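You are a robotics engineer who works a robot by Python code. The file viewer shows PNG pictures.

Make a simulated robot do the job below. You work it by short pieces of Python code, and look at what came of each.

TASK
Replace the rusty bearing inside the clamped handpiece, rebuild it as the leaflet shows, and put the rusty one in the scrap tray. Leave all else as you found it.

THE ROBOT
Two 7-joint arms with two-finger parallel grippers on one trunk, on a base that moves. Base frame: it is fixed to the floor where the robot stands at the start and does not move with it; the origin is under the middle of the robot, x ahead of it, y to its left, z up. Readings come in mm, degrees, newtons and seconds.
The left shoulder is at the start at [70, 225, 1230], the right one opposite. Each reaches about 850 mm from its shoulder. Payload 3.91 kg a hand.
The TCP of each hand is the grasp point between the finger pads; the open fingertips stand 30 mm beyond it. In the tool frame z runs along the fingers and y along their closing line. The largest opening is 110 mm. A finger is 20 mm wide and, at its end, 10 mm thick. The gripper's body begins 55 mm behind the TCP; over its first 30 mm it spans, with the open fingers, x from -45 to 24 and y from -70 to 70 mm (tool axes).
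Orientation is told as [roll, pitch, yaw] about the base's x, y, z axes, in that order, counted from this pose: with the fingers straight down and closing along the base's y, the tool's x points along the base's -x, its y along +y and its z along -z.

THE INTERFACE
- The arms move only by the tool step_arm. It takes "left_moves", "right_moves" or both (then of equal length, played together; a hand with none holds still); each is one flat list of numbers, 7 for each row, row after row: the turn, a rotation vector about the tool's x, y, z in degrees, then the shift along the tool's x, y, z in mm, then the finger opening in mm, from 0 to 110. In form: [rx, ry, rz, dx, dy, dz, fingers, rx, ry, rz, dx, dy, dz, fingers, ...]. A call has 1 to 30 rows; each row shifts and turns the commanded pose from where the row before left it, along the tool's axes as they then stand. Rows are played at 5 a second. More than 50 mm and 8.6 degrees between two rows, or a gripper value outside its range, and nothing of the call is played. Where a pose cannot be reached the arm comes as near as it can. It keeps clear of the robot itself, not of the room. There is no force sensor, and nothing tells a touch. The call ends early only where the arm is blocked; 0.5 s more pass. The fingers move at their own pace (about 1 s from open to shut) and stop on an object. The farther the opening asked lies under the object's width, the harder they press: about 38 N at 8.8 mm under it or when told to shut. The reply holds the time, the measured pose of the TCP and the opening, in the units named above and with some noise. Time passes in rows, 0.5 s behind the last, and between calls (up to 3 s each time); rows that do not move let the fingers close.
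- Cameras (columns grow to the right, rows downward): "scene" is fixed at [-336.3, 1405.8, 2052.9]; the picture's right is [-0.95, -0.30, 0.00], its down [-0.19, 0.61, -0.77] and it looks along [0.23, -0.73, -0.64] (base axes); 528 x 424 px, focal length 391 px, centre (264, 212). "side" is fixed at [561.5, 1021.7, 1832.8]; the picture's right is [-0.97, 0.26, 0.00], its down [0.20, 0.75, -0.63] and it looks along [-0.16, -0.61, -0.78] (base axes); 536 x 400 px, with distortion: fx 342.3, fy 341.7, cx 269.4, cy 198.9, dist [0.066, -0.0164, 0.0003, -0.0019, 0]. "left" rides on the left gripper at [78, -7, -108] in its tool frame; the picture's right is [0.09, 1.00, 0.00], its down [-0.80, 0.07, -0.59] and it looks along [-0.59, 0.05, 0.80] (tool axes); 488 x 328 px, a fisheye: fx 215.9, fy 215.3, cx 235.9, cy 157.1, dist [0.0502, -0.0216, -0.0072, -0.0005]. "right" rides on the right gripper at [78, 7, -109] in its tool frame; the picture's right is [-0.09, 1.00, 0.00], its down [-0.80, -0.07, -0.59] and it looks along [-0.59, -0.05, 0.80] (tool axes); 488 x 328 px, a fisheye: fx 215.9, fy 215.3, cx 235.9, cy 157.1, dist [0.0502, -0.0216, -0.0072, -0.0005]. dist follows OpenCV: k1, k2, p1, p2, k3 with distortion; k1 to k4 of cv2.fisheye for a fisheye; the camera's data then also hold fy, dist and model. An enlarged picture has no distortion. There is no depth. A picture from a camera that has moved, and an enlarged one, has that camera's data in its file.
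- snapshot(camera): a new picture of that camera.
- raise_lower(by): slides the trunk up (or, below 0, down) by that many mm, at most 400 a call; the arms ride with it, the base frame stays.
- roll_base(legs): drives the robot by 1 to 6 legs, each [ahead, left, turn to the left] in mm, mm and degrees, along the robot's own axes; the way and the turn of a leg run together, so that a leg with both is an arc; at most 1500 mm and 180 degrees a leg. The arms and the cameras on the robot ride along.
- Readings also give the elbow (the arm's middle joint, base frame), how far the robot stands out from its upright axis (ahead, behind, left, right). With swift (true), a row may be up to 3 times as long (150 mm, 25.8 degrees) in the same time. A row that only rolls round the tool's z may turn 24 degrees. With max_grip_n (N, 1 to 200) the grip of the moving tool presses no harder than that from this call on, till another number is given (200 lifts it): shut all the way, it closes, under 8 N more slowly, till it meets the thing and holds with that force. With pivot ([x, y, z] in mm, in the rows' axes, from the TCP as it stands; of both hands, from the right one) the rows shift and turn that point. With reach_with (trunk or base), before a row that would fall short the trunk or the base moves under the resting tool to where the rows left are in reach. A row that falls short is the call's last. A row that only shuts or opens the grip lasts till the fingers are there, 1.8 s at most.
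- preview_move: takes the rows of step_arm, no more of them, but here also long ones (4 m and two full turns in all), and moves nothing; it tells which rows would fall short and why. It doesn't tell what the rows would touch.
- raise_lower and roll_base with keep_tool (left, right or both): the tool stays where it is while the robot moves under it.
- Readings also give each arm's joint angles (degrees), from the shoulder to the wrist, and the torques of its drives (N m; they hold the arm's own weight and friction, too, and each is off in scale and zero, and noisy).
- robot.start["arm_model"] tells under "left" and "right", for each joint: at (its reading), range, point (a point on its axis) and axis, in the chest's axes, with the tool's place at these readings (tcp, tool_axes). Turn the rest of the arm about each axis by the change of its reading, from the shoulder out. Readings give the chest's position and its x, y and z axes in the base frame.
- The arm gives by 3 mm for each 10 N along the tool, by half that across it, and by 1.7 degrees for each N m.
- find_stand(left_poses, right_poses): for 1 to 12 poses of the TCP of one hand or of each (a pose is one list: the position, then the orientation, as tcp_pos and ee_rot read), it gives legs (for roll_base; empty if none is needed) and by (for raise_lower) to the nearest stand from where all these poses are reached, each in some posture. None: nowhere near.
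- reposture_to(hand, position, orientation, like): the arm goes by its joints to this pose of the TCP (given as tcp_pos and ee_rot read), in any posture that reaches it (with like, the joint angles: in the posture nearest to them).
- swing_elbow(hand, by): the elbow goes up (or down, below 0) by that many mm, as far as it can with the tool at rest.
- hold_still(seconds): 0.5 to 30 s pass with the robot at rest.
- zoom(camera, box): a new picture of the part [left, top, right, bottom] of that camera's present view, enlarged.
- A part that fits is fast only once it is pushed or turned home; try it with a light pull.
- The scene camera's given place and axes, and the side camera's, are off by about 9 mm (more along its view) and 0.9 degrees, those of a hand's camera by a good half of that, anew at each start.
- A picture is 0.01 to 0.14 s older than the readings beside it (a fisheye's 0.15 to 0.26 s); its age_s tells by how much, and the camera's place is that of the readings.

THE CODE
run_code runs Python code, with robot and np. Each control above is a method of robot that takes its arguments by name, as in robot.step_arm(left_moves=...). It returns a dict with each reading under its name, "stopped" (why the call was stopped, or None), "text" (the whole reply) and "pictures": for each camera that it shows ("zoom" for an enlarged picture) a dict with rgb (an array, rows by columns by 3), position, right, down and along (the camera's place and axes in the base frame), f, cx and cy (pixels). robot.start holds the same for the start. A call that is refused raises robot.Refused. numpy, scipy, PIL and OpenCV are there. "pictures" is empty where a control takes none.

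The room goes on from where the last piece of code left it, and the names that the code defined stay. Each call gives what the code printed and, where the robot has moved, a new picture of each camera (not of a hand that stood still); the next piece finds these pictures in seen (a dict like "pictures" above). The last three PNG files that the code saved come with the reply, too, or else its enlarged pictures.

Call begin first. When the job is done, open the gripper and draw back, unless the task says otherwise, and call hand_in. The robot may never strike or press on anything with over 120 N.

Request:
begin()

```text
The code runs in /workdir/runs/start0.
time_s: 0.0
left_tcp_pos: [371.4, 458.0, 1099.3]
left_ee_rot: [-0.1, 0.1, 0.1]
left_grip_width: 109.8
left_joint angles: [4.1, 129.2, -8.2, 111.7, -70.7, 34.8, 113.4]
left_joint torques: [6.75, 11.01, 6.46, -4.65, 0.04, 0.05, 0.02]
left_elbow: [77.0, 459.9, 1418.2]
right_tcp_pos: [306.4, 26.4, 1142.4]
right_ee_rot: [-0.1, 0.0, -0.1]
right_grip_width: 109.8
right_joint angles: [138.4, 12.8, -96.8, 118.1, -68.5, 43.0, -159.1]
right_joint torques: [7.69, 5.0, 5.59, -3.87, -0.08, 0.04, 0.06]
right_elbow: [268.9, -273.8, 1450.1]
trunk travel left (down, up): [-725.0, 215.0]
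robot x, y, heading: [4.2, -0.4, -0.2]
stands out: [421.0, 265.0, 536.0, 333.0]
chest position: [3.2, 2.2, 1230.6]
chest axes: [[1.0, 0.0, -0.0029], [0.0, 1.0, -0.0019], [0.0029, 0.0019, 1.0]]
at 0 s; pictures: scene, right, left, side
```

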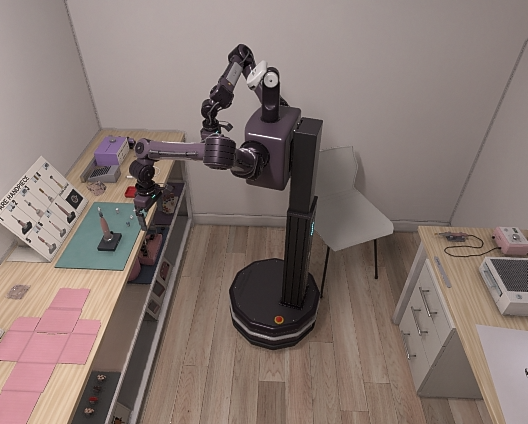

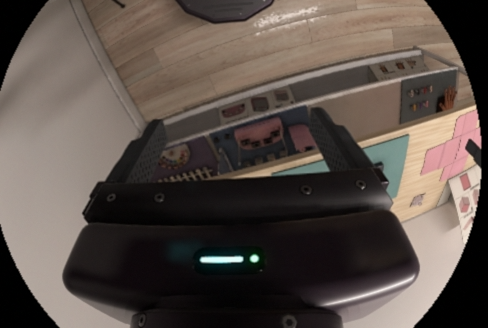

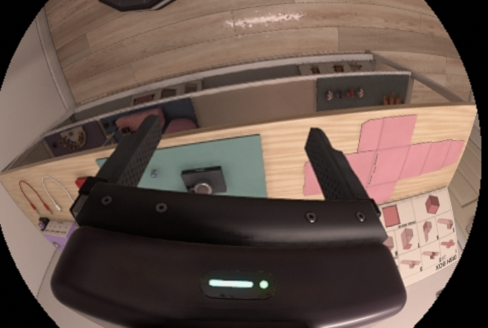

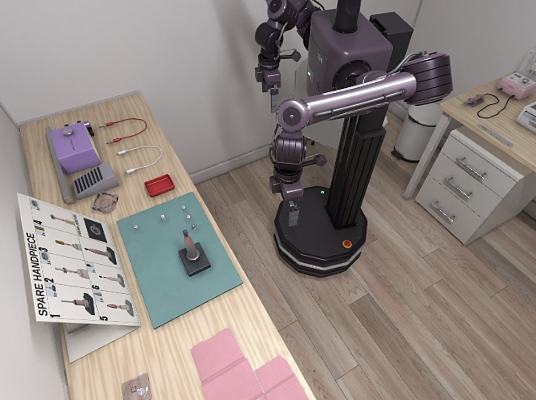

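```python
from PIL import Image
import json
print({k:(v if k not in('pictures','text') else None) for k,v in robot.start.items()})
def sv(r,name):
    Image.fromarray(r['pictures']['zoom']['rgb']).save(name)
r=robot.zoom(camera='side',box=[10,185,150,335]); sv(r,'a.png'); print(r['pictures']['zoom']['rgb'].shape); print(r['text'])
r=robot.zoom(camera='side',box=[115,165,245,295]); sv(r,'b.png')
r=robot.zoom(camera='scene',box=[0,150,100,265]); sv(r,'c.png')
```

```text
{'stopped': None, 'text': None, 'time_s': 0.0, 'left_tcp_pos': [371.4, 458.0, 1099.3], 'left_ee_rot': [-0.1, 0.1, 0.1], 'left_grip_width': 109.8, 'left_joint angles': [4.1, 129.2, -8.2, 111.7, -70.7, 34.8, 113.4], 'left_joint torques': [6.75, 11.01, 6.46, -4.65, 0.04, 0.05, 0.02], 'left_elbow': [77.0, 459.9, 1418.2], 'right_tcp_pos': [306.4, 26.4, 1142.4], 'right_ee_rot': [-0.1, 0.0, -0.1], 'right_grip_width': 109.8, 'right_joint angles': [138.4, 12.8, -96.8, 118.1, -68.5, 43.0, -159.1], 'right_joint torques': [7.69, 5.0, 5.59, -3.87, -0.08, 0.04, 0.06], 'right_elbow': [268.9, -273.8, 1450.1], 'trunk travel left (down, up)': [-725.0, 215.0], 'robot x, y, heading': [4.2, -0.4, -0.2], 'stands out': [421.0, 265.0, 536.0, 333.0], 'chest position': [3.2, 2.2, 1230.6], 'chest axes': [[1.0, 0.0, -0.0029], [0.0, 1.0, -0.0019], [0.0029, 0.0019, 1.0]], 'pictures': None, 'arm_model': {'left': {'at': [4.1, 129.23, -8.21, 111.69, -70.72, 34.8, 113.43], 'range': [[-66.0, 170.0], [-23.0, 147.0], [-147.0, 147.0], [2.0, 144.0], [-84.0, 84.0], [-115.0, 115.0], [-172.0, 172.0]], 'point': [[66.5, 152.7, 0.7], [66.5, 222.7, 0.8], [62.2, 292.3, 57.7], [72.3, 456.5, 189.7], [347.3, 414.0, 124.9], [364.5, 453.5, 63.5], [364.8, 453.6, 8.5]], 'axis': [[0.0, -1.0, -0.0019], [0.9972, -0.0001, 0.0744], [0.047, -0.7734, -0.6322], [-0.0854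, 0.6275, -0.774], [-0.3241, -0.752, -0.5739], [-0.9175, 0.3976, -0.0029], [-0.0043, -0.0025, 1.0]], 'slides': [False, False, False, False, False, False, False], 'tcp': [365.4, 453.9, -126.5], 'tool_axes': [[-1.0, -0.0001, -0.0043], [-0.0001, 1.0, 0.0025], [0.0043, 0.0025, -1.0]]}, 'right': {'at': [138.37, 12.81, -96.8, 118.11, -68.49, 42.97, -159.1], 'range': [[-66.0, 170.0], [-23.0, 147.0], [-147.0, 147.0], [2.0, 144.0], [-84.0, 84.0], [-115.0, 115.0], [-172.0, 172.0]], 'point': [[66.5, -157.3, 0.1], [66.5, -227.3, 0.0], [124.6, -247.4, 65.7], [264.9, -274.9, 220.8], [250.7, 3.6, 158.7], [298.7, 22.0, 104.1], [299.0, 22.2, 49.1]], 'axis': [[0.0, -1.0, -0.0019], [0.7494, 0.0012, -0.6621], [0.6457, -0.2231, 0.7303], [-0.7267, 0.1141, 0.6774], [0.68, 0.2594, 0.6858], [-0.3572, 0.934, 0.0009], [0.0051, 0.0029, -1.0]], 'slides': [False, False, False, False, False, False, False], 'tcp': [299.7, 22.6, -85.9], 'tool_axes': [[-1.0, -0.0006, -0.0051], [-0.0006, 1.0, 0.0029], [0.0051, 0.0029, -1.0]]}}}
(396, 536, 3)
2.68 times; it has an f, cx and cy of its own
at 0 s; pictures: a.png, b.png, c.png
```

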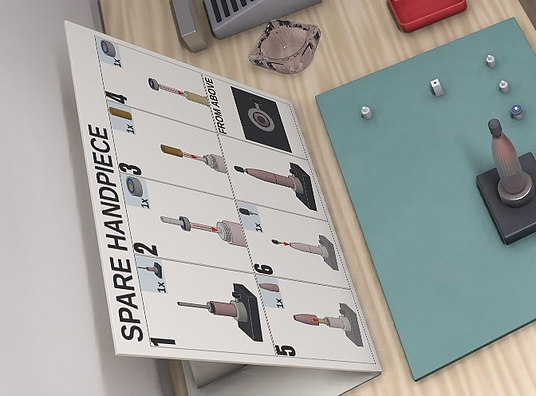

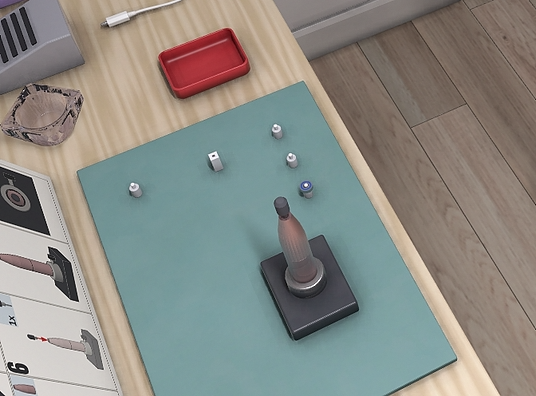

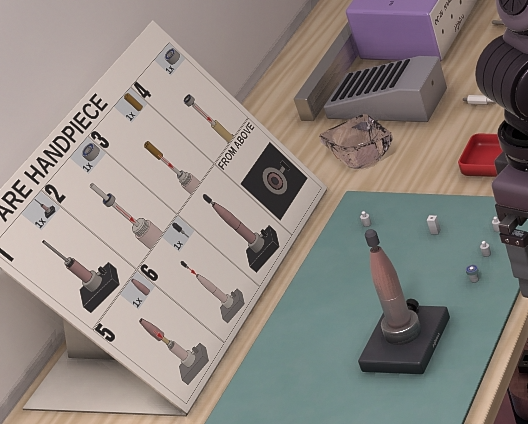

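```python
def rot(r,name,k):
    Image.fromarray(np.rot90(r['pictures']['zoom']['rgb'],k)).save(name)
r=robot.zoom(camera='side',box=[35,190,120,275]); rot(r,'a.png',-1)
r=robot.zoom(camera='side',box=[45,250,135,330]); rot(r,'b.png',-1)
r=robot.zoom(camera='side',box=[150,200,220,280]); sv(r,'c.png')
print({k:v for k,v in r['pictures']['zoom'].items() if k!='rgb'})
for c in robot.start['pictures']:
    print(c,{k:v for k,v in robot.start['pictures'][c].items() if k!='rgb'})
```

```text
{'position': array([ 561.5, 1021.7, 1832.8]), 'right': array([-0.9655,  0.2603,  0.    ]), 'down': array([ 0.2025,  0.7512, -0.6283]), 'along': array([-0.1635, -0.6066, -0.778 ]), 'f': 1700.2, 'cx': 683.4, 'cy': -5.7, 'age_s': 0.069}
scene {'position': array([-336.3, 1405.8, 2052.9]), 'right': array([-0.9533, -0.302 ,  0.    ]), 'down': array([-0.1934,  0.6104, -0.7681]), 'along': array([ 0.232 , -0.7322, -0.6403]), 'f': 391.0, 'cx': 264.0, 'cy': 212.0, 'age_s': 0.07}
right {'position': array([ 228.4,   33.5, 1249.7]), 'right': array([ 8.590e-02,  9.963e-01, -9.000e-04]), 'down': array([ 0.8012, -0.0686,  0.5944]), 'along': array([ 0.5922, -0.0518, -0.8041]), 'f': 215.9, 'cx': 235.9, 'cy': 157.1, 'fy': 215.3, 'dist': array([ 0.0502, -0.0216, -0.0072, -0.0005]), 'model': 'fisheye', 'age_s': 0.222}
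left {'position': array([ 294.6,  451.3, 1206.9]), 'right': array([-8.820e-02,  9.961e-01, -2.000e-04]), 'down': array([0.8027, 0.0712, 0.5922]), 'along': array([ 0.5899,  0.0522, -0.8058]), 'f': 215.9, 'cx': 235.9, 'cy': 157.1, 'fy': 215.3, 'dist': array([ 0.0502, -0.0216, -0.0072, -0.0005]), 'model': 'fisheye', 'age_s': 0.226}
side {'position': array([ 561.5, 1021.7, 1832.8]), 'right': array([-0.9655,  0.2603,  0.    ]), 'down': array([ 0.2025,  0.7512, -0.6283]), 'along': array([-0.1635, -0.6066, -0.778 ]), 'f': 342.3, 'cx': 269.4, 'cy': 198.9, 'fy': 341.7, 'dist': array([ 0.066 , -0.0164,  0.0003, -0.0019,  0.    ]), 'model': 'radial', 'age_s': 0.069}
at 0 s; pictures: a.png, b.png, c.png
```

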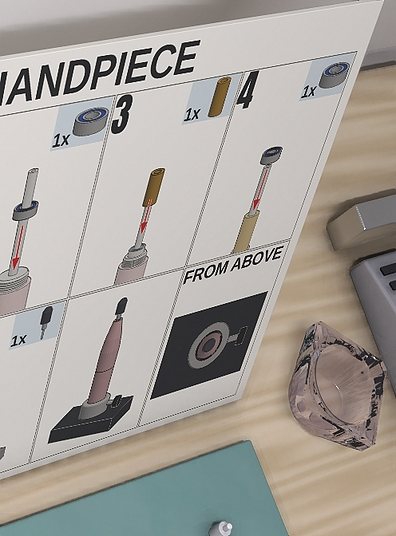

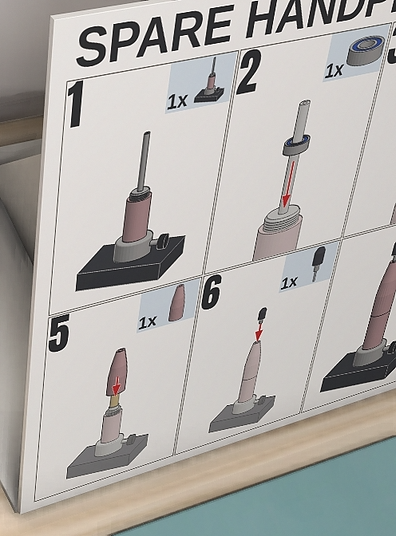

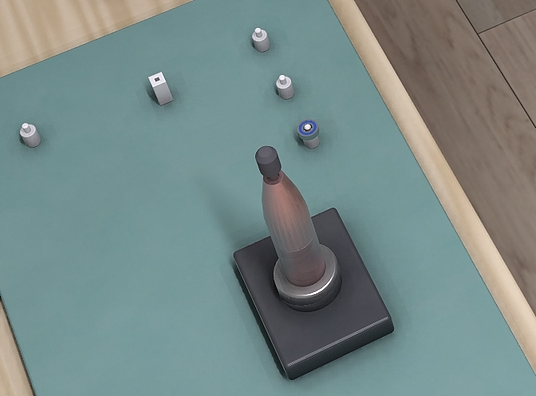

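```python
import cv2
from scipy.spatial.transform import Rotation as Rot
np.set_printoptions(precision=2,suppress=True,linewidth=150)
def camR(p): 
    M=np.array([p['right'],p['down'],p['along']],float).T
    u,s,vt=np.linalg.svd(M); return u@vt
def ray(p,u,v):
    fx=p['f']; fy=p.get('fy',fx)
    K=np.array([[fx,0,p['cx']],[0,fy,p['cy']],[0,0,1.]])
    pt=np.array([[[u,v]]],float)
    m=p.get('model')
    if m=='fisheye': x,y=cv2.fisheye.undistortPoints(pt,K,np.array(p['dist'],float))[0,0]
    elif m=='radial': x,y=cv2.undistortPoints(pt,K,np.array(p['dist'],float))[0,0]
    else: x,y=(u-p['cx'])/fx,(v-p['cy'])/fy
    d=camR(p)@np.array([x,y,1.]); return np.array(p['position'],float),d/np.linalg.norm(d)
def proj(p,P):
    P=np.atleast_2d(np.array(P,float))
    c=(P-np.array(p['position']))@camR(p)
    fx=p['f']; fy=p.get('fy',fx)
    K=np.array([[fx,0,p['cx']],[0,fy,p['cy']],[0,0,1.]])
    m=p.get('model')
    if m=='fisheye': o=cv2.fisheye.projectPoints(c[None],np.zeros(3),np.zeros(3),K,np.array(p['dist'],float))[0][0]
    elif m=='radial': o=cv2.projectPoints(c,np.zeros(3),np.zeros(3),K,np.array(p['dist'],float))[0][:,0]
    else: o=np.c_[fx*c[:,0]/c[:,2]+p['cx'],fy*c[:,1]/c[:,2]+p['cy']]
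    return o if len(o)>1 else o[0]
def tri(rays):
    A=np.zeros((3,3));b=np.zeros(3)
    for o,d in rays:
        M=np.eye(3)-np.outer(d,d);A+=M;b+=M@o
    X=np.linalg.solve(A,b)
    return X,[float(np.linalg.norm(np.cross(X-o,d))) for o,d in rays]
def onz(p,u,v,z):
    o,d=ray(p,u,v); return o+d*(z-o[2])/d[2]
S1=r['pictures']['zoom']
r=robot.zoom(camera='scene',box=[70,195,150,260]); sv(r,'a.png'); S2=r['pictures']['zoom']
r=robot.zoom(camera='side',box=[100,160,260,335]); sv(r,'b.png'); S3=r['pictures']['zoom']
```

```text
at 0 s; pictures: a.png, b.png
```

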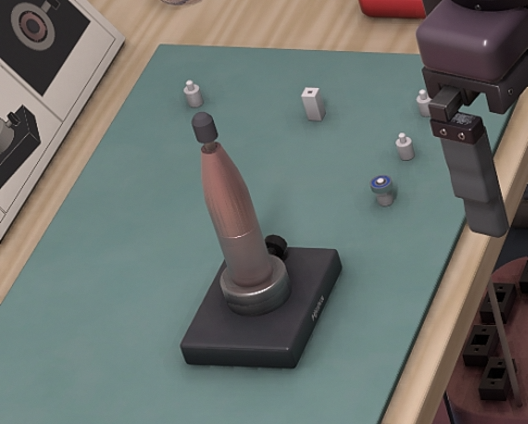

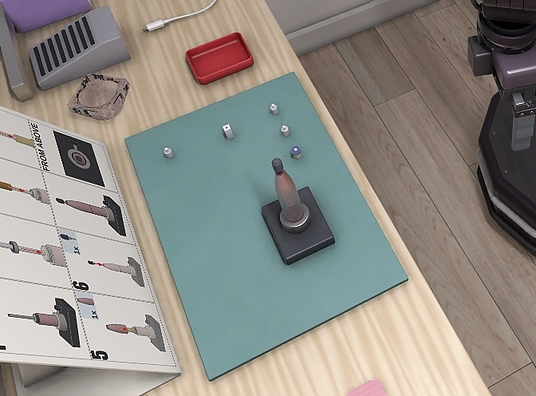

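```python
pairs={'bit':((266,152),(202,118)),'pegFar':((27,127),(189,83)),'block':((157,79),(311,92)),'pegB':((283,78),(402,135)),'new':((308,127),(381,181)),'pegA':((259,31),(423,92)),
'clampFL':((288,366),(181,346)),'clampFR':((394,320),(294,350))}
for k,(a,b) in pairs.items():
    print(k,tri([ray(S1,*a),ray(S2,*b)]))
print(tri([ray(S3,125,138),ray(S2,160,44)]))
z0=tri([ray(S3,125,138),ray(S2,160,44)])[0][2]
for uv in [(125,138),(294,72),(409,280),(209,379),(218,58),(185,55),(240,33),(254,62),(199,83),(180,373),(108,145),(98,95)]:
    print(uv,onz(S3,*uv,z0))
```

```text
bit (array([ 648.11,  460.6 , 1049.7 ]), [1.2785984713166771, 1.2785984713166505])
pegFar (array([810.87, 305.08, 916.59]), [1.4227545880869075, 1.4227545880870847])
block (array([727.11, 283.84, 912.13]), [1.063470110760627, 1.0634701107607654])
pegB (array([646.29, 298.81, 904.81]), [0.7271186695355919, 0.7271186695357426])
new (array([635.36, 342.42, 902.55]), [1.4275471465487224, 1.427547146548669])
pegA (array([657.45, 254.21, 905.35]), [0.31141763265013295, 0.31141763264999395])
clampFL (array([669.5 , 514.57, 901.25]), [4.251346911476801, 4.251346911476871])
clampFR (array([603.2 , 494.66, 895.65]), [1.6783960137878946, 1.6783960137880527])
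(array([873.37, 258.24, 902.14]), [2.012959428319498, 2.012959428319667])
(125, 138) [873.39 255.68 902.14]
(294, 72) [619.31 193.63 902.14]
(409, 280) [520.62 581.11 902.14]
(209, 379) [775.39 642.19 902.14]
(218, 58) [732.03 133.18 902.14]
(185, 55) [782.3  113.07 902.14]
(240, 33) [693.87  87.49 902.14]
(254, 62) [677.7  156.51 902.14]
(199, 83) [763.73 177.7  902.14]
(180, 373) [808.18 626.07 902.14]
(108, 145) [897.11 262.14 902.14]
(98, 95) [913.67 161.78 902.14]
at 0 s; pictures: none, as the robot has not moved
```

```python
r=robot.raise_lower(by=100); 
r=robot.roll_base(legs=[[0,0,14.3],[260,170,0]]); print(r['text'])
last=r
```

```text
time_s: 5.0
left_tcp_pos: [446.5, 761.8, 1201.4]
left_ee_rot: [0.0, 0.1, 14.7]
left_grip_width: 109.8
left_joint angles: [4.5, 129.3, -8.1, 111.7, -71.2, 35.1, 113.2]
left_joint torques: [6.46, 10.2, 6.45, -4.95, 0.13, 0.11, 0.0]
left_elbow: [162.0, 691.9, 1517.3]
right_tcp_pos: [490.7, 328.4, 1243.0]
right_ee_rot: [0.0, -0.1, 14.7]
right_grip_width: 109.8
right_joint angles: [138.7, 12.9, -96.6, 118.1, -68.7, 43.4, -159.2]
right_joint torques: [6.65, 4.78, 5.36, -4.41, 0.05, -0.04, -0.02]
right_elbow: [535.8, 32.0, 1550.9]
trunk travel left (down, up): [-823.0, 117.0]
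robot x, y, heading: [203.8, 226.6, 14.7]
stands out: [417.0, 265.0, 534.0, 335.0]
chest position: [205.5, 229.3, 1326.9]
chest axes: [[0.9674, 0.2532, -0.0007], [-0.2532, 0.9674, -0.0007], [0.0005, 0.0008, 1.0]]
at 5 s; pictures: scene, right, left, side
```

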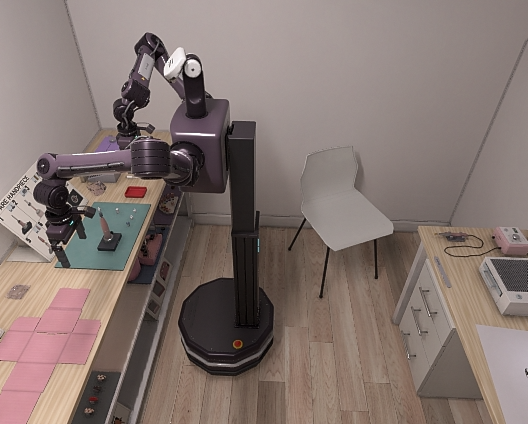

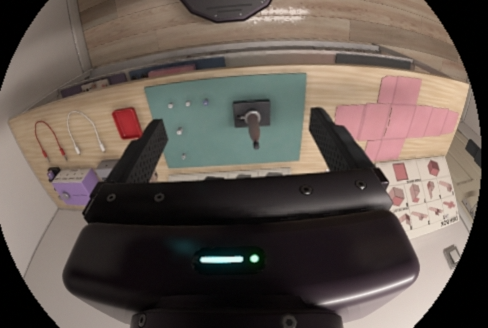

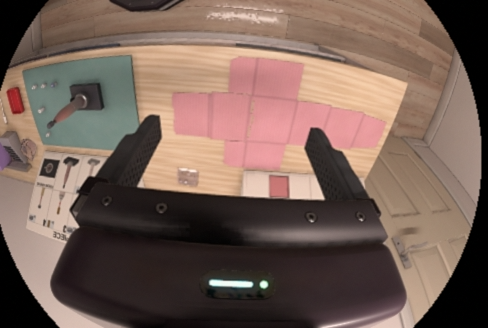

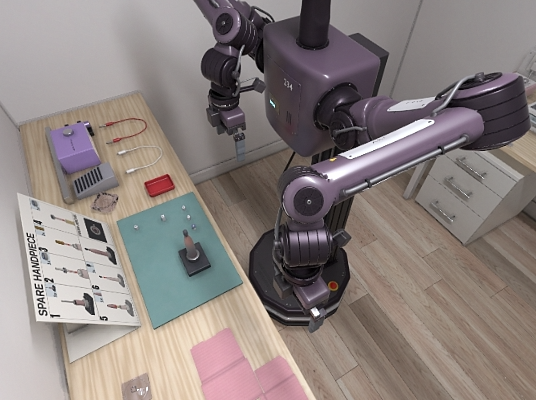

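```python
r=robot.zoom(camera='right',box=[140,70,310,180]); sv(r,'a.png'); R1=r['pictures']['zoom']
r=robot.zoom(camera='left',box=[10,50,150,160]); sv(r,'b.png'); L1=r['pictures']['zoom']
for p in (R1,L1): print({k:v for k,v in p.items() if k!='rgb'})
```

```text
{'position': array([ 414.7,  315.2, 1351.6]), 'right': array([-0.17,  0.99,  0.  ]), 'down': array([0.79, 0.13, 0.59]), 'along': array([ 0.59,  0.1 , -0.8 ]), 'f': 560.0, 'cx': 278.3, 'cy': 338.9, 'age_s': 0.225}
{'position': array([ 373.7,  737.6, 1309. ]), 'right': array([-0.34,  0.94,  0.  ]), 'down': array([0.76, 0.27, 0.59]), 'along': array([ 0.56,  0.2 , -0.8 ]), 'f': 225.3, 'cx': 483.0, 'cy': 483.0, 'age_s': 0.229}
at 5 s; pictures: a.png, b.png
```

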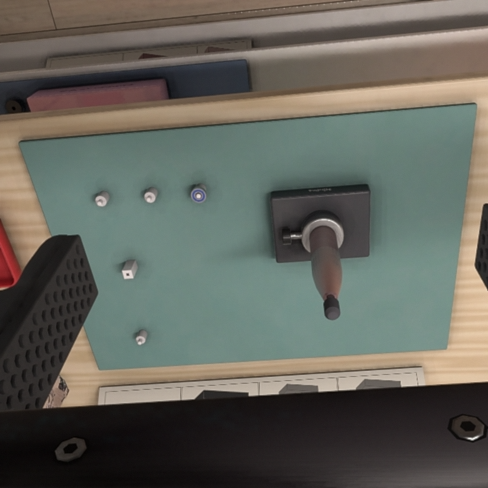

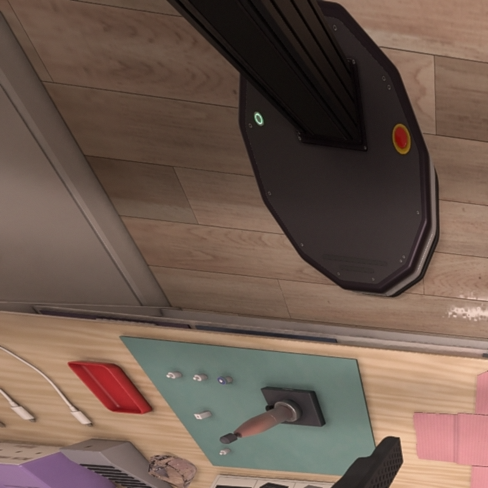

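```python
pairs={'bit':((332,313),(222,440)),'pegFar':((141,339),(222,453)),'block':((128,274),(198,416)),'pegB':((150,197),(196,378)),'new':((198,196),(222,380)),'pegA':((100,202),(170,376)),
'matNR':((19,141),(120,337)),'matNL':((477,103),(357,359)),'clampNL':((369,185),(316,391))}
for k,(a,b) in pairs.items():
    print(k,tri([ray(R1,*a),ray(L1,*b)]))
R0=np.diag([-1.,1,-1])
def Rm(e): return Rot.from_euler('xyz',e,degrees=True).as_matrix()@R0
def Eul(R): return Rot.from_matrix(R@R0).as_euler('xyz',degrees=True)
def meas(n=1):
    global last
    out=[robot.hold_still(seconds=0.5) for i in range(n)]
    last=out[-1]
    return out
o=meas(8)
for h in('left','right'):
    P=np.array([x[h+'_tcp_pos'] for x in o]);E=np.array([x[h+'_ee_rot'] for x in o]); print(P.mean(0),P.std(0),E.mean(0),E.std(0),np.std([x[h+'_grip_width'] for x in o]))
print(np.array([x['robot x, y, heading'] for x in o]))
print(np.array([x['right_joint angles'] for x in o]))
print(np.array([x['right_joint torques'] for x in o]))
print(np.array([x['chest position'] for x in o]))
```

```text
bit (array([658.12, 400.88, 978.93]), [3.87997750589051, 3.8799775058904076])
pegFar (array([841.98, 221.02, 813.1 ]), [5.912543359875482, 5.912543359875532])
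block (array([747.5 , 206.02, 820.07]), [4.0876671438671295, 4.087667143867196])
pegB (array([657.79, 226.17, 815.79]), [5.135067153775108, 5.135067153775084])
new (array([646.95, 273.35, 815.16]), [3.292481450078322, 3.292481450078295])
pegA (array([672.51, 175.9 , 813.5 ]), [4.979641105832072, 4.979641105832166])
matNR (array([631.81,  93.64, 794.06]), [6.097314552849476, 6.097314552849254])
matNL (array([519.47, 522.85, 797.52]), [3.7165450246217704, 3.716545024621663])
clampNL (array([612.39, 443.03, 800.85]), [3.5441943319341034, 3.544194331933899])
[ 448.4  765.6 1199.2] [0.21 0.21 0.15] [-0.11  0.21 14.71] [0.03 0.03 0.03] 0.0
[ 495.42  332.17 1242.36] [0.32 0.04 0.43] [-0.1  0.1 14.7] [0. 0. 0.] 0.0
[[204.1 226.9  14.7]
 [204.1 226.9  14.7]
 [204.1 226.9  14.7]
 [204.  226.9  14.7]
 [204.1 226.9  14.7]
 [204.1 226.9  14.7]
 [204.1 226.9  14.7]
 [204.1 226.9  14.7]]
[[ 138.6   12.9  -96.6  118.1  -68.7   43.4 -159.2]
 [ 138.6   12.8  -96.7  118.   -68.7   43.4 -159.2]
 [ 138.6   12.9  -96.6  118.   -68.7   43.4 -159.2]
 [ 138.6   12.9  -96.6  118.   -68.7   43.4 -159.2]
 [ 138.6   12.9  -96.6  118.   -68.7   43.4 -159.2]
 [ 138.6   12.9  -96.6  118.   -68.7   43.4 -159.2]
 [ 138.6   12.9  -96.6  118.   -68.7   43.4 -159.2]
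 [ 138.6   12.9  -96.6  118.   -68.7   43.4 -159.2]]
[[ 7.92  6.13  5.48 -3.89 -0.18  0.1   0.1 ]
 [ 7.97  6.45  6.16 -3.9  -0.12  0.06  0.07]
 [ 7.48  4.48  5.21 -3.81 -0.07  0.03 -0.04]
 [ 7.51  5.6   5.83 -3.94 -0.07  0.04  0.02]
 [ 7.4   5.82  5.27 -4.14 -0.06  0.08  0.01]
 [ 7.24  5.04  5.81 -3.84 -0.1   0.03  0.02]
 [ 7.22  5.49  5.59 -3.81 -0.07  0.05 -0.01]
 [ 7.94  5.54  5.28 -3.91 -0.11  0.05  0.04]]
[[ 208.2  232.1 1326.8]
 [ 208.3  232.2 1326.8]
 [ 207.8  231.7 1326.8]
 [ 207.7  231.7 1326.8]
 [ 207.8  231.8 1326.8]
 [ 207.8  231.8 1326.8]
 [ 207.8  231.8 1326.8]
 [ 207.8  231.8 1326.8]]
at 9 s; pictures: scene, side
```

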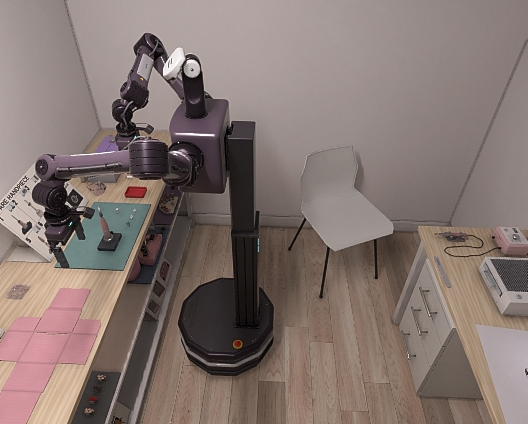

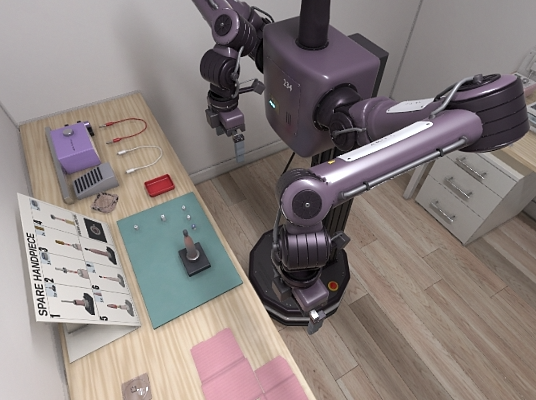

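```python
PSI=14.7
T=Rot.from_euler('z',PSI,degrees=True).as_matrix()   # table frame -> base
def B(p): return T@np.array(p,float)
def U(p): return T.T@np.array(p,float)
def upd(r):
    global last
    if 'right_tcp_pos' in r: last=r
    return r
def pose(h,r=None):
    r=r or last
    return np.array(r[h+'_tcp_pos'],float),Rm(r[h+'_ee_rot'])
GR={'left':110.,'right':110.}
def mkrows(p0,Ra,p1,Rb,g,step=30,astep=7,n=None):
    rv=Rot.from_matrix(Ra.T@Rb).as_rotvec()
    ang=np.degrees(np.linalg.norm(rv)); d=np.linalg.norm(p1-p0)
    n=n or max(1,int(np.ceil(max(d/step,ang/astep))))
    rows=[];Rc=Ra.copy()
    for i in range(n):
        rows.append(list(np.degrees(rv)/n)+list(Rc.T@((p1-p0)/n))+[g])
        Rc=Rc@Rot.from_rotvec(rv/n).as_matrix()
    return rows
def play(h,rows,**kw):
    for i in range(0,len(rows),30):
        r=upd(robot.step_arm(**{h+'_moves':[float(x) for row in rows[i:i+30] for x in row]},**kw))
        if r['stopped']: print('STOPPED',r['stopped']); break
    return r
def Rt(yaw=0,pitch=0,roll=0): return T@Rm([roll,pitch,yaw])
def st(h):
    p,R=pose(h); print(h,'uvz',U(p),'rpy',Eul(T.T@R),'grip',last[h+'_grip_width'],'j',last[h+'_joint angles'],'elb',U(last[h+'_elbow']))
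def go(h,uvz=None,R=None,g=None,step=30,astep=7,prev=False,quiet=False,**kw):
    p0,Ra=pose(h)
    p1=p0 if uvz is None else B(uvz); Rb=Ra if R is None else R
    gg=GR[h] if g is None else g
    rows=mkrows(p0,Ra,p1,Rb,gg,step,astep)
    if prev:
        rows=mkrows(p0,Ra,p1,Rb,gg,n=min(30,len(rows)))
        r=robot.preview_move(**{h+'_moves':[float(x) for row in rows for x in row]}); print(r['text']); return r
    GR[h]=gg
    r=play(h,rows,**kw)
    if not quiet:
        p,Rr=pose(h); print('err',U(p-p1),np.degrees(Rot.from_matrix(Rr@Rb.T).as_rotvec())); st(h)
    return r
r=upd(robot.raise_lower(by=-70)); meas(2)
st('right');st('left')
go('right',[690,150,1120],Rt(0),prev=True)
r=go('right',[690,150,1120],Rt(0)); print(r['text'])
```

```text
right uvz [ 561.9  195.1 1172.3] rpy [-0.1  0.1  0. ] grip 109.8 j [138.7, 12.9, -96.7, 118.0, -68.6, 43.5, -159.3] elb [ 523.27 -103.47 1480.3 ]
left uvz [ 628.7   626.67 1129.3 ] rpy [-0.1  0.2 -0. ] grip 109.8 j [4.1, 129.3, -7.9, 111.5, -71.2, 35.1, 113.2] elb [ 330.59  625.69 1445.8 ]
every row is in reach
err [-1.21 -2.04  1.2 ] [-0.12  0.07  0.  ]
right uvz [ 688.79  147.96 1121.2 ] rpy [-0.1  0.1  0. ] grip 109.8 j [145.1, 7.9, -129.5, 107.1, -45.6, 43.9, -172.6] elb [ 507.62  -81.17 1494.8 ]
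time_s: 13.7
left_tcp_pos: [448.8, 765.7, 1129.6]
left_ee_rot: [-0.1, 0.2, 14.7]
left_grip_width: 109.8
left_joint angles: [4.4, 129.4, -8.0, 111.5, -71.3, 35.2, 113.1]
left_joint torques: [7.15, 10.85, 6.28, -4.35, -0.04, 0.03, 0.03]
left_elbow: [162.4, 689.3, 1443.7]
right_tcp_pos: [628.7, 317.9, 1121.2]
right_ee_rot: [-0.1, 0.1, 14.7]
right_grip_width: 109.8
right_joint angles: [145.1, 7.9, -129.5, 107.1, -45.6, 43.9, -172.6]
right_joint torques: [10.2, 5.76, 4.6, -4.08, -0.14, 0.04, 0.05]
right_elbow: [511.6, 50.3, 1494.8]
right joints allow a turn about the tool's z of: [360.0, -10.0]
trunk travel left (down, up): [-753.0, 187.0]
robot x, y, heading: [204.1, 226.9, 14.7]
stands out: [479.0, 265.0, 535.0, 318.0]
chest position: [207.2, 231.5, 1257.7]
chest axes: [[0.9674, 0.2532, -0.0032], [-0.2532, 0.9674, -0.0017], [0.0027, 0.0025, 1.0]]
at 14 s; pictures: scene, right, left, side
```

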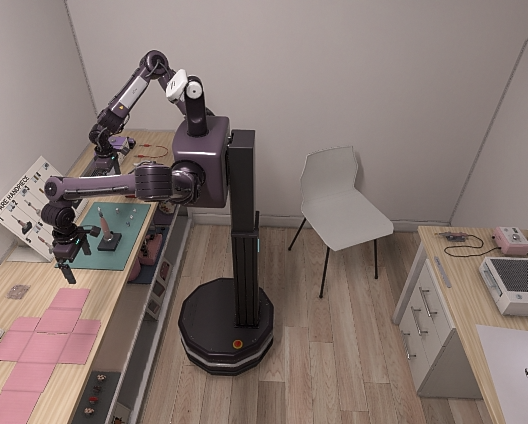

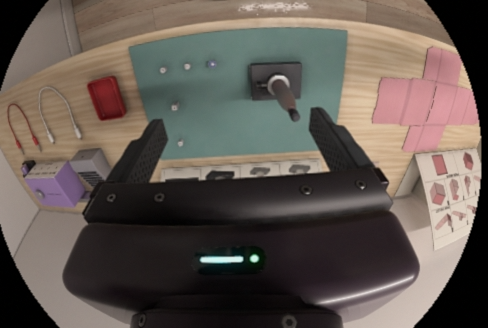

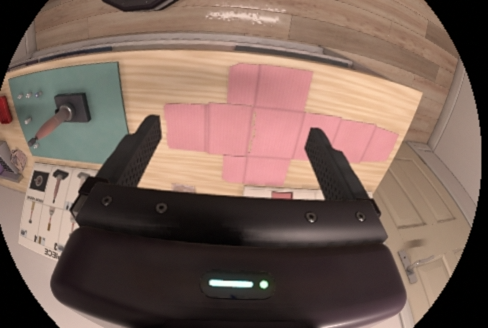

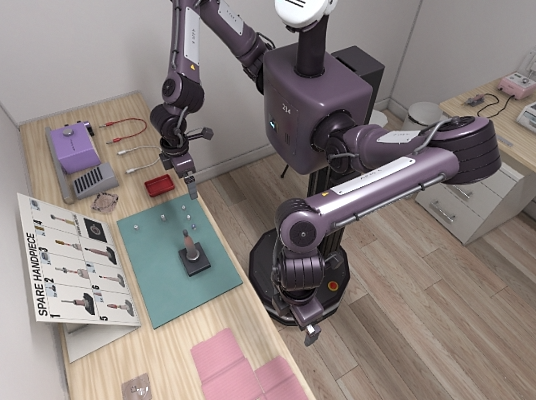

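```python
for i in range(6):
    meas(); print(last['time_s'],U(pose('right')[0]),last['chest position'])
def zoom(cam,box,name=None,k=0):
    r=robot.zoom(camera=cam,box=[float(b) for b in box]); p=r['pictures']['zoom']
    p['tcp']=pose(cam) if cam in('left','right') else None
    if name: Image.fromarray(np.rot90(p['rgb'],k)).save(name)
    return p
z=zoom('right',[240,50,320,130],'a.png'); print({k:v for k,v in z.items() if k!='rgb'}, z['rgb'].shape)
z=zoom('right',[150,50,230,130],'b.png')
```

```text
14.2 [ 689.09  148.29 1121.4 ] [207.2, 231.7, 1257.7]
14.7 [ 688.96  148.22 1121.3 ] [207.2, 231.6, 1257.7]
15.2 [ 688.96  148.22 1121.3 ] [207.1, 231.6, 1257.7]
15.7 [ 688.96  148.22 1121.4 ] [207.2, 231.6, 1257.7]
16.2 [ 688.96  148.22 1121.3 ] [207.2, 231.6, 1257.7]
16.7 [ 688.96  148.22 1121.3 ] [207.2, 231.6, 1257.7]
{'position': array([ 552. ,  305.1, 1228.7]), 'right': array([-0.17,  0.99, -0.  ]), 'down': array([0.79, 0.14, 0.6 ]), 'along': array([ 0.59,  0.1 , -0.8 ]), 'f': 1113.0, 'cx': -12.8, 'cy': 628.4, 'age_s': 0.239, 'tcp': (array([ 628.8,  318.2, 1121.3]), array([[-0.97, -0.25, -0.  ],
       [-0.25,  0.97, -0.  ],
       [ 0.  , -0.  , -1.  ]]))} (488, 488, 3)
at 17 s; pictures: scene, side, a.png, b.png
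```

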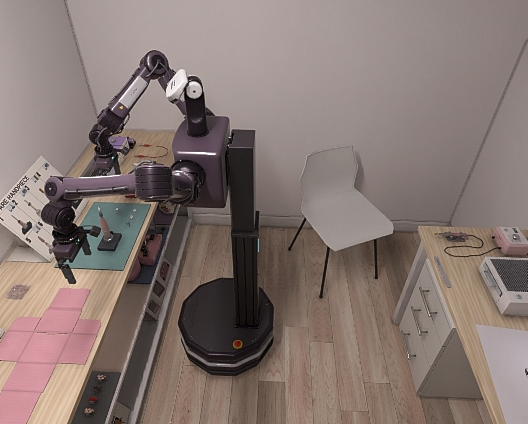

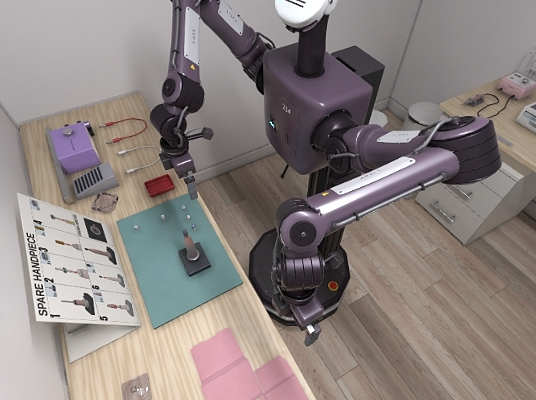

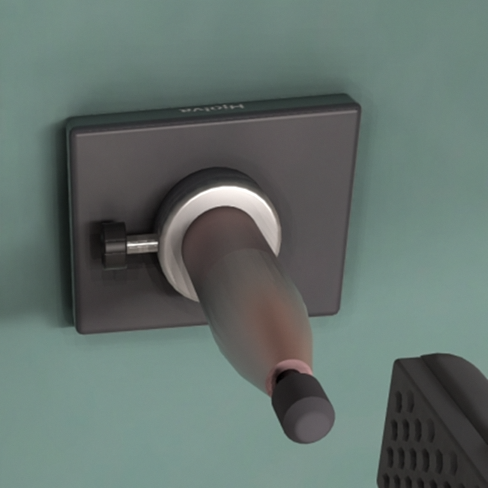

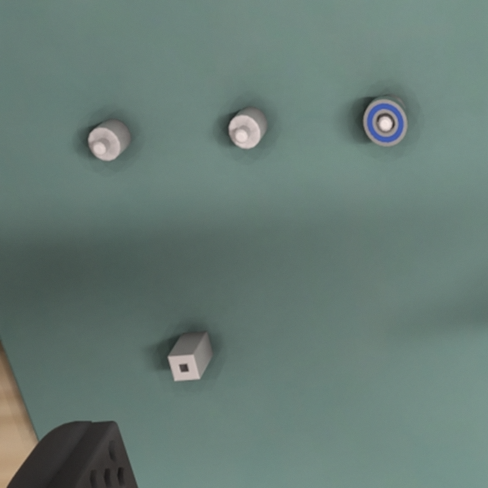

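```python
from scipy import ndimage as ndi
from scipy.optimize import least_squares
CAL={'left':np.zeros(6),'right':np.zeros(6)}
def corr(p,cam,c=None):
    c=CAL[cam] if c is None else c
    R=camR(p); R2=R@Rot.from_rotvec(np.radians(c[3:])).as_matrix()
    q=dict(p); q['position']=np.array(p['position'])+R@c[:3]; q['right'],q['down'],q['along']=R2.T; return q
def snap(cam):
    r=robot.snapshot(camera=cam); return r['pictures'][cam]
def look(cam,uvz,half=40,name=None,k=0,base=None):
    base=base or snap(cam)
    u,v=proj(corr(base,cam),B(uvz))
    u=np.clip(u,half,488-half); v=np.clip(v,half,328-half)
    return zoom(cam,[u-half,v-half,u+half,v+half],name,k)
def find_blue(p,guess,rad=150):
    im=p['rgb'].astype(float); s=im[...,2]-0.5*(im[...,0]+im[...,1])
    s=ndi.gaussian_filter(s,0.8)
    yy,xx=np.mgrid[:s.shape[0],:s.shape[1]]
    s[(xx-guess[0])**2+(yy-guess[1])**2>rad**2]=0
    if s.max()<30: return None
    m=s>0.5*s.max(); lab,n=ndi.label(ndi.binary_dilation(m,iterations=4)); i=np.argmax(ndi.sum(m,lab,range(1,n+1)))+1
    m=m&(lab==i)
    pts=np.c_[xx[m],yy[m]].astype(np.float32); hull=cv2.convexHull(pts)
    cs,_=cv2.findContours(cv2.fillConvexPoly(np.zeros(m.shape,np.uint8),hull.astype(np.int32),1),cv2.RETR_EXTERNAL,cv2.CHAIN_APPROX_NONE)
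    e=cv2.fitEllipse(cs[0]); return np.array(e[0])+0.5,e[1]
def find_hole(p,guess,rad=120):
    im=p['rgb'].astype(float); g=ndi.gaussian_filter(im[...,0],0.7)
    yy,xx=np.mgrid[:g.shape[0],:g.shape[1]]
    w=(xx-guess[0])**2+(yy-guess[1])**2<rad**2
    th=0.78*g[w].max(); m=(g>th)&w
    h=ndi.binary_fill_holes(m)&~m
    lab,n=ndi.label(h)
    if n==0: return None
    i=np.argmax(ndi.sum(h,lab,range(1,n+1)))+1; h=lab==i
    if h.sum()<10: return None
    return np.array([xx[h].mean(),yy[h].mean()])+0.5,h.sum()
print(find_blue(z,(385,122)),find_hole(z,(184,367)))
nb,_=tri([ray(z,385,122),ray(R1,198,196),ray(L1,222,380)]); hb,_=tri([ray(z,184,367),ray(R1,128,274),ray(L1,198,416)])
PT={'new':U(nb),'hole':U(hb)}; print(PT)
OBS=[]
def calview(cam):
    meas(2); base=snap(cam); tiles=[]
    for k,f in(('new',find_blue),('hole',find_hole)):
        p=look(cam,PT[k],base=base); g=proj(corr(p,cam),B(PT[k]))
        d=f(p,g) if (0<g[0]<488 and 0<g[1]<488) else None
        im=p['rgb'].copy()
        if d is not None:
            OBS.append((cam,k,p,d[0])); cv2.drawMarker(im,tuple(int(x) for x in d[0]),(255,0,0),cv2.MARKER_CROSS,14,1)
            c=d[0]
        else: c=np.array([244,244])
        print(len(OBS)-1,k,g,d)
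        c=np.clip(c,70,418).astype(int); tiles.append(im[c[1]-70:c[1]+70,c[0]-70:c[0]+70])
    return np.vstack(tiles)
tl=[calview('right')]
for uvz,R in [([690,50,1000],Rt(-10)),([700,50,920],Rt(-10)),([730,40,930],Rt(-60))]:
    go('right',uvz,R); tl.append(calview('right'))
Image.fromarray(np.hstack(tl)).save('a.png')
```

```text
(array([385.26, 122.85]), (35.1006965637207, 38.514068603515625)) (array([184.16, 367.82]), np.int64(74))
{'new': array([694.67, 102.1 , 817.  ]), 'hole': array([774.84,  11.22, 821.32])}
0 new [257.14 271.85] (array([261.87, 273.42]), (32.968021392822266, 36.57911682128906))
1 hole [266.32 264.56] (array([269.58, 266.17]), np.int64(75))
err [-0.33  0.44  0.2 ] [ 0.22 -0.18 -0.2 ]
right uvz [ 689.67   50.44 1000.2 ] rpy [  0.2  -0.2 -10.2] grip 109.8 j [134.7, 16.8, -143.6, 116.0, -39.7, 23.6, -170.6] elb [ 544.59 -132.95 1450.2 ]
2 new [223.73 271.97] (array([232.49, 273.26]), (45.23654556274414, 51.290611267089844))
3 hole [247.57 249.76] (array([254.79, 252.92]), np.int64(151))
err [0.12 1.63 0.1 ] [ 0.01 -0.1  -0.  ]
right uvz [700.12  51.63 920.1 ] rpy [  0.   -0.1 -10. ] grip 109.8 j [122.0, 12.9, -146.9, 109.1, -35.8, 15.8, -172.2] elb [ 586.76 -110.93 1400.8 ]
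4 new [221.29 271.09] (array([229.07, 278.76]), (60.74516296386719, 70.67257690429688))
5 hole [247.88 242.42] (array([251.16, 251.67]), np.int64(223))
err [ 0.46 -3.15  0.7 ] [-0.07  0.35 -0.2 ]
right uvz [730.46  36.85 930.7 ] rpy [ -0.3   0.2 -60.2] grip 109.8 j [109.8, 26.0, -128.5, 100.9, -57.8, 12.3, -137.5] elb [ 591.58 -174.12 1338.4 ]
6 new [246.31 175.04] (array([269.79, 155.71]), (65.96954345703125, 81.6249771118164))
7 hole [235.43 252.69] (array([259.04, 247.85]), np.int64(274))
at 26 s; pictures: scene, right, side, a.png
```

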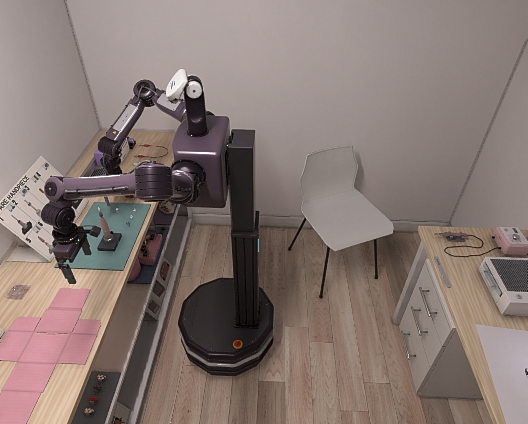

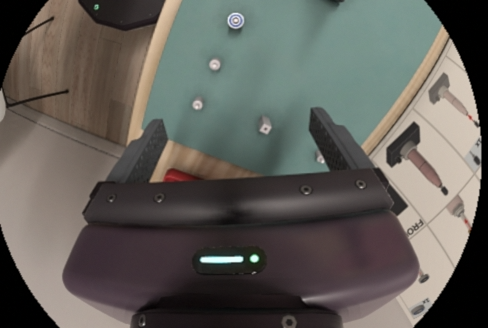

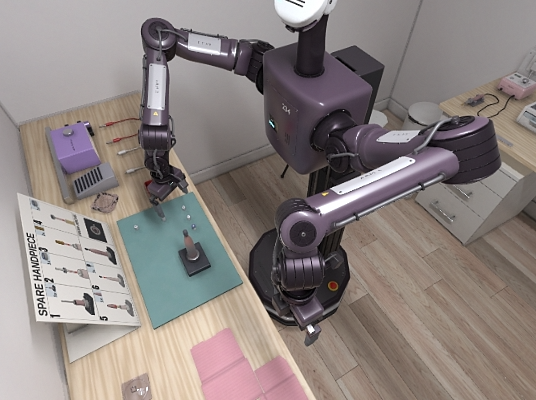

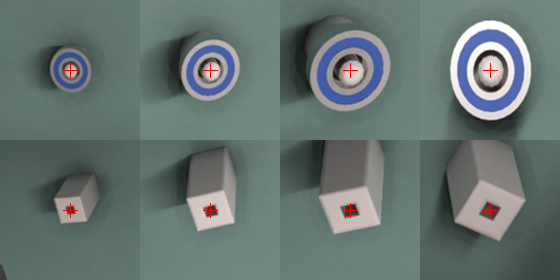

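```python
tl=[]
for uvz,R in [([715,30,940],Rt(-120)),([700,40,940],Rt(-175)),([720,30,940],Rt(-110,0,0)),([730,30,900],Rt(-15,25,0)),([700,50,900],Rt(-15,-25,0)),([700,40,900],Rt(-15,0,25))]:
    pv=go('right',uvz,R,prev=True)
    if 'every row is in reach' not in pv['text']: continue
    go('right',uvz,R); tl.append(calview('right'))
Image.fromarray(np.hstack(tl)).save('a.png')
def fitcal(cams,skip=()):
    keys=sorted({o[1] for o in OBS})
    def res(x):
        out=[]
        for i,(cam,k,p,uv) in enumerate(OBS):
            if cam not in cams or i in skip: continue
            c=x[6*cams.index(cam):][:6]; P=x[6*len(cams)+3*keys.index(k):][:3]
            q=corr(p,cam,c); d=(B(P)-q['position'])@camR(q)[:,2]
            out+=list((proj(q,B(P))-uv)*d/p['f'])
        for j in range(len(cams)): out+=list(x[6*j:6*j+3]/5*0.1)+list(x[6*j+3:6*j+6]/0.5*0.1)
        return np.array(out)
    x0=np.concatenate([CAL[c] for c in cams]+[PT[k] for k in keys])
    s=least_squares(res,x0,loss='soft_l1',f_scale=0.3)
    for j,c in enumerate(cams): CAL[c]=s.x[6*j:6*j+6]
    for j,k in enumerate(keys): PT[k]=s.x[6*len(cams)+3*j:][:3]
    print(CAL,PT); print(s.fun[:-6*len(cams)].reshape(-1,2).T)
fitcal(['right'])
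```

```text
every row is in reach
err [-0.5   0.39  2.2 ] [0.22 0.04 0.  ]
right uvz [714.5   30.39 942.2 ] rpy [  -0.1    0.2 -120. ] grip 109.8 j [104.8, 32.8, -118.9, 104.7, -66.6, 6.7, -79.9] elb [ 581.44 -201.75 1316.9 ]
8 new [272.58 282.54] (array([286.01, 255.98]), (53.60735321044922, 66.19312286376953))
9 hole [219.22 273.3 ] (array([249.56, 252.7 ]), np.int64(294))
every row is in reach
err [-0.21 -0.28 -0.5 ] [-0.19 -0.07 -0.2 ]
right uvz [699.79  39.72 939.5 ] rpy [   0.2    0.  -175.2] grip 109.8 j [98.8, 33.8, -111.6, 106.0, -72.1, 2.4, -23.6] elb [ 586.44 -209.88 1292.1 ]
10 new [266.24 267.04] (array([262.29, 237.39]), (55.09086990356445, 65.11698913574219))
11 hole [229.71 173.12] (array([240.01, 129.09]), np.int64(391))
every row is in reach
err [ 2.52  0.24 -2.3 ] [-0.11 -0.09 -0.2 ]
right uvz [722.52  30.24 937.7 ] rpy [   0.1   -0.1 -110.2] grip 109.8 j [105.9, 31.4, -120.9, 103.4, -65.1, 7.8, -89.7] elb [ 584.99 -196.89 1320.8 ]
12 new [273.42 284.93] (array([287.51, 263.69]), (53.829898834228516, 66.4904556274414))
13 hole [221.17 269.49] (array([249.15, 255.23]), np.int64(294))
right hand would fall short: row 14, 15 (row 14: joint 3, 7 at its end (1 is at the shoulder); short by 2.0 mm and 6.0 degrees; another posture of the arm reaches the last pose; with reach_with the robot looks for a place from which the rows are in reach)
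every row is in reach
err [-2.21  1.41  1.2 ] [ 0.36 -0.2   0.17]
right uvz [697.79  51.41 901.2 ] rpy [  0.4 -25.2 -15. ] grip 109.8 j [109.7, 17.2, -135.1, 117.9, -55.0, -23.9, -160.5] elb [ 604.33 -132.59 1339.1 ]
14 new [214.69 282.69] (array([223.17, 313.76]), (57.26392364501953, 78.04159545898438))
15 hole [247.6 251.4] (array([257.4, 276.1]), np.int64(164))
right hand would fall short: row 4, 5, 6 (row 4: joint 3, 7 at its end (1 is at the shoulder); short by 3.0 mm and 5.0 degrees; another posture of the arm reaches the last pose; with reach_with the robot looks for a place from which the rows are in reach)
{'left': array([0., 0., 0., 0., 0., 0.]), 'right': array([ 0.72,  6.34, -5.38, -0.42, -0.51,  0.29])} {'new': array([699.08, 101.92, 828.22]), 'hole': array([778.01,  10.21, 833.67])}
[[ 0.01 -0.07  0.24 -0.1   0.68  0.65 -0.4  -0.46 -0.35 -0.62  0.31  0.41 -0.06  0.04 -0.25  0.18]
 [-0.12  0.    0.23  0.3  -0.19  0.06  1.87  1.29  0.09 -0.03 -0.34  0.03 -0.52 -0.47  0.08 -0.25]]
at 40 s; pictures: scene, right, side, a.png
```

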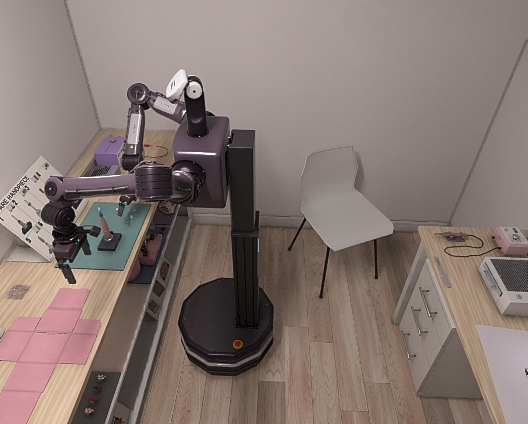

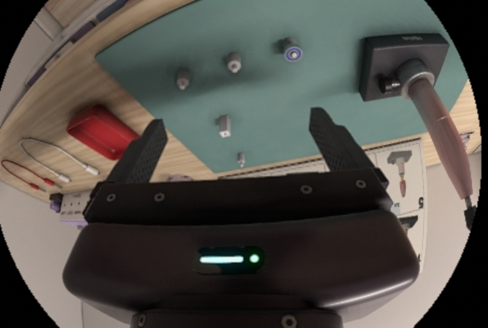

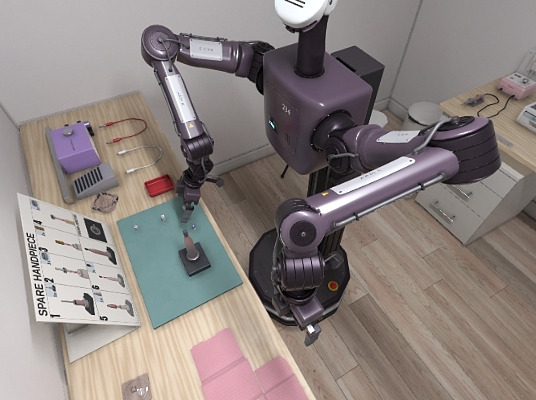

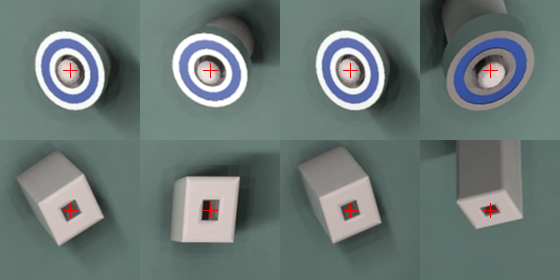

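```python
AM=robot.start['arm_model']
def chest(r=None):
    r=r or last
    return np.array(r['chest position']),np.array(r['chest axes']).T
def FK(h,q,full=False):
    m=AM[h]; R=np.eye(3); t=np.zeros(3); pts=[]
    for i in range(7):
        a=np.array(m['axis'][i]);a=a/np.linalg.norm(a); p=np.array(m['point'][i])
        pts.append(R@p+t)
        Ri=Rot.from_rotvec(a*np.radians(q[i]-m['at'][i])).as_matrix()
        t=R@(p-Ri@p)+t; R=R@Ri
    P=R@np.array(m['tcp'])+t; Rr=R@np.array(m['tool_axes']).T
    c,C=chest()
    if full: return np.array([U(C@p+c) for p in pts+[P]])
    return C@P+c,C@Rr
for h in('left','right'):
    p,R=FK(h,last[h+'_joint angles']); print(p-pose(h)[0],np.degrees(Rot.from_matrix(R@pose(h)[1].T).as_rotvec()))
def IK(h,uvz,R,n=25,seed=0,q0=None):
    rg=np.array(AM[h]['range']); rs=np.random.RandomState(seed); sols=[]
    mid=rg.mean(1); half=(rg[:,1]-rg[:,0])/2
    def res(q):
        p,Rr=FK(h,q); return np.r_[p-B(uvz),3*np.degrees(Rot.from_matrix(Rr@R.T).as_rotvec()),0.6*((q-mid)/half)**3]
    for i in range(n):
        s=least_squares(res,rg[:,0]+rs.rand(7)*2*half if q0 is None else np.clip(q0,rg[:,0]+1,rg[:,1]-1),bounds=(rg[:,0],rg[:,1]),max_nfev=60)
        if np.abs(s.fun[:6]).max()<1 and not any(np.abs(s.x-o).max()<15 for o in sols): sols.append(s.x)
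        if q0 is not None: break
    for q in sols: print(np.round(q),'margin',np.round((half-np.abs(q-mid)).min()),'elbow',np.round(FK(h,q,True)[3]))
    return sols
print('left obs -90'); IK('left',[742,330,950],Rt(-90,-54),12)
print('left obs -60'); IK('left',[690,315,950],Rt(-60,-54),12)
print('left obs -45'); IK('left',[665,300,950],Rt(-45,-54),12)
print('right -180'); IK('right',[742,221,950],Rt(-180),12)
print('right 0'); IK('right',[742,221,950],Rt(0),12);
```

```text
[-2.59 -2.97  2.36] [ 0.13 -0.2  -0.03]
[-0.73 -3.48  1.42] [ 0.32 -0.23  0.01]
left obs -90
[ 66.  62. -83.  94. -47.  34.  36.] margin 37.0 elbow [ 474.  647. 1194.]
left obs -60
[ 36.  78. -64. 123. -23.   2.  59.] margin 21.0 elbow [ 381.  682. 1196.]
[ -4.  55.  -9. 121. -51.  -5.  47.] margin 23.0 elbow [ 333.  635. 1080.]
left obs -45
[  8.  76. -44. 133. -14. -19.  61.] margin 11.0 elbow [ 353.  681. 1176.]
[-20.  38.   1. 132. -49. -26.  45.] margin 12.0 elbow [ 264.  578. 1028.]
[ 36.  80. -74. 134.  -8. -18.  64.] margin 10.0 elbow [ 373.  685. 1202.]
right -180
[ 101.   -2. -114.   75.  -69.   16.  -11.] margin 15.0 elbow [ 622.  -26. 1304.]
[  25.  -16.  -30.   85.   -0. -115. -146.] margin 0.0 elbow [ 464.   35. 1006.]
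right 0
[ 117.  -12. -137.   82.  -39.   33. -172.] margin 0.0 elbow [ 591.   18. 1378.]
[  25.  -16.  -31.   85.    2. -115.   33.] margin 0.0 elbow [ 465.   33. 1006.]
at 40 s; pictures: none, as the robot has not moved
```

```python
go('right',[700,0,1000],Rt(-90))
pv=go('left',[742,420,1020],Rt(-90,-54),prev=True)
if 'every row is in reach' in pv['text']:
    go('left',[742,420,1020],Rt(-90,-54))
```

```text
err [ 0.16 -1.    1.  ] [0.34 0.29 0.  ]
right uvz [ 700.16   -1.   1001.  ] rpy [ -0.2   0.4 -90. ] grip 109.8 j [116.0, 39.8, -120.5, 112.3, -70.0, 13.3, -110.4] elb [ 545.41 -233.44 1355.5 ]
every row is in reach
err [0.33 0.6  1.2 ] [ 0.14 -0.15  0.04]
left uvz [ 742.33  420.6  1021.2 ] rpy [  0.3 -53.9 -90.2] grip 109.8 j [-49.7, 118.6, 20.7, 98.1, -11.1, 54.9, 56.9] elb [ 452.72  652.99 1338.9 ]
at 47 s; pictures: scene, right, left, side
```

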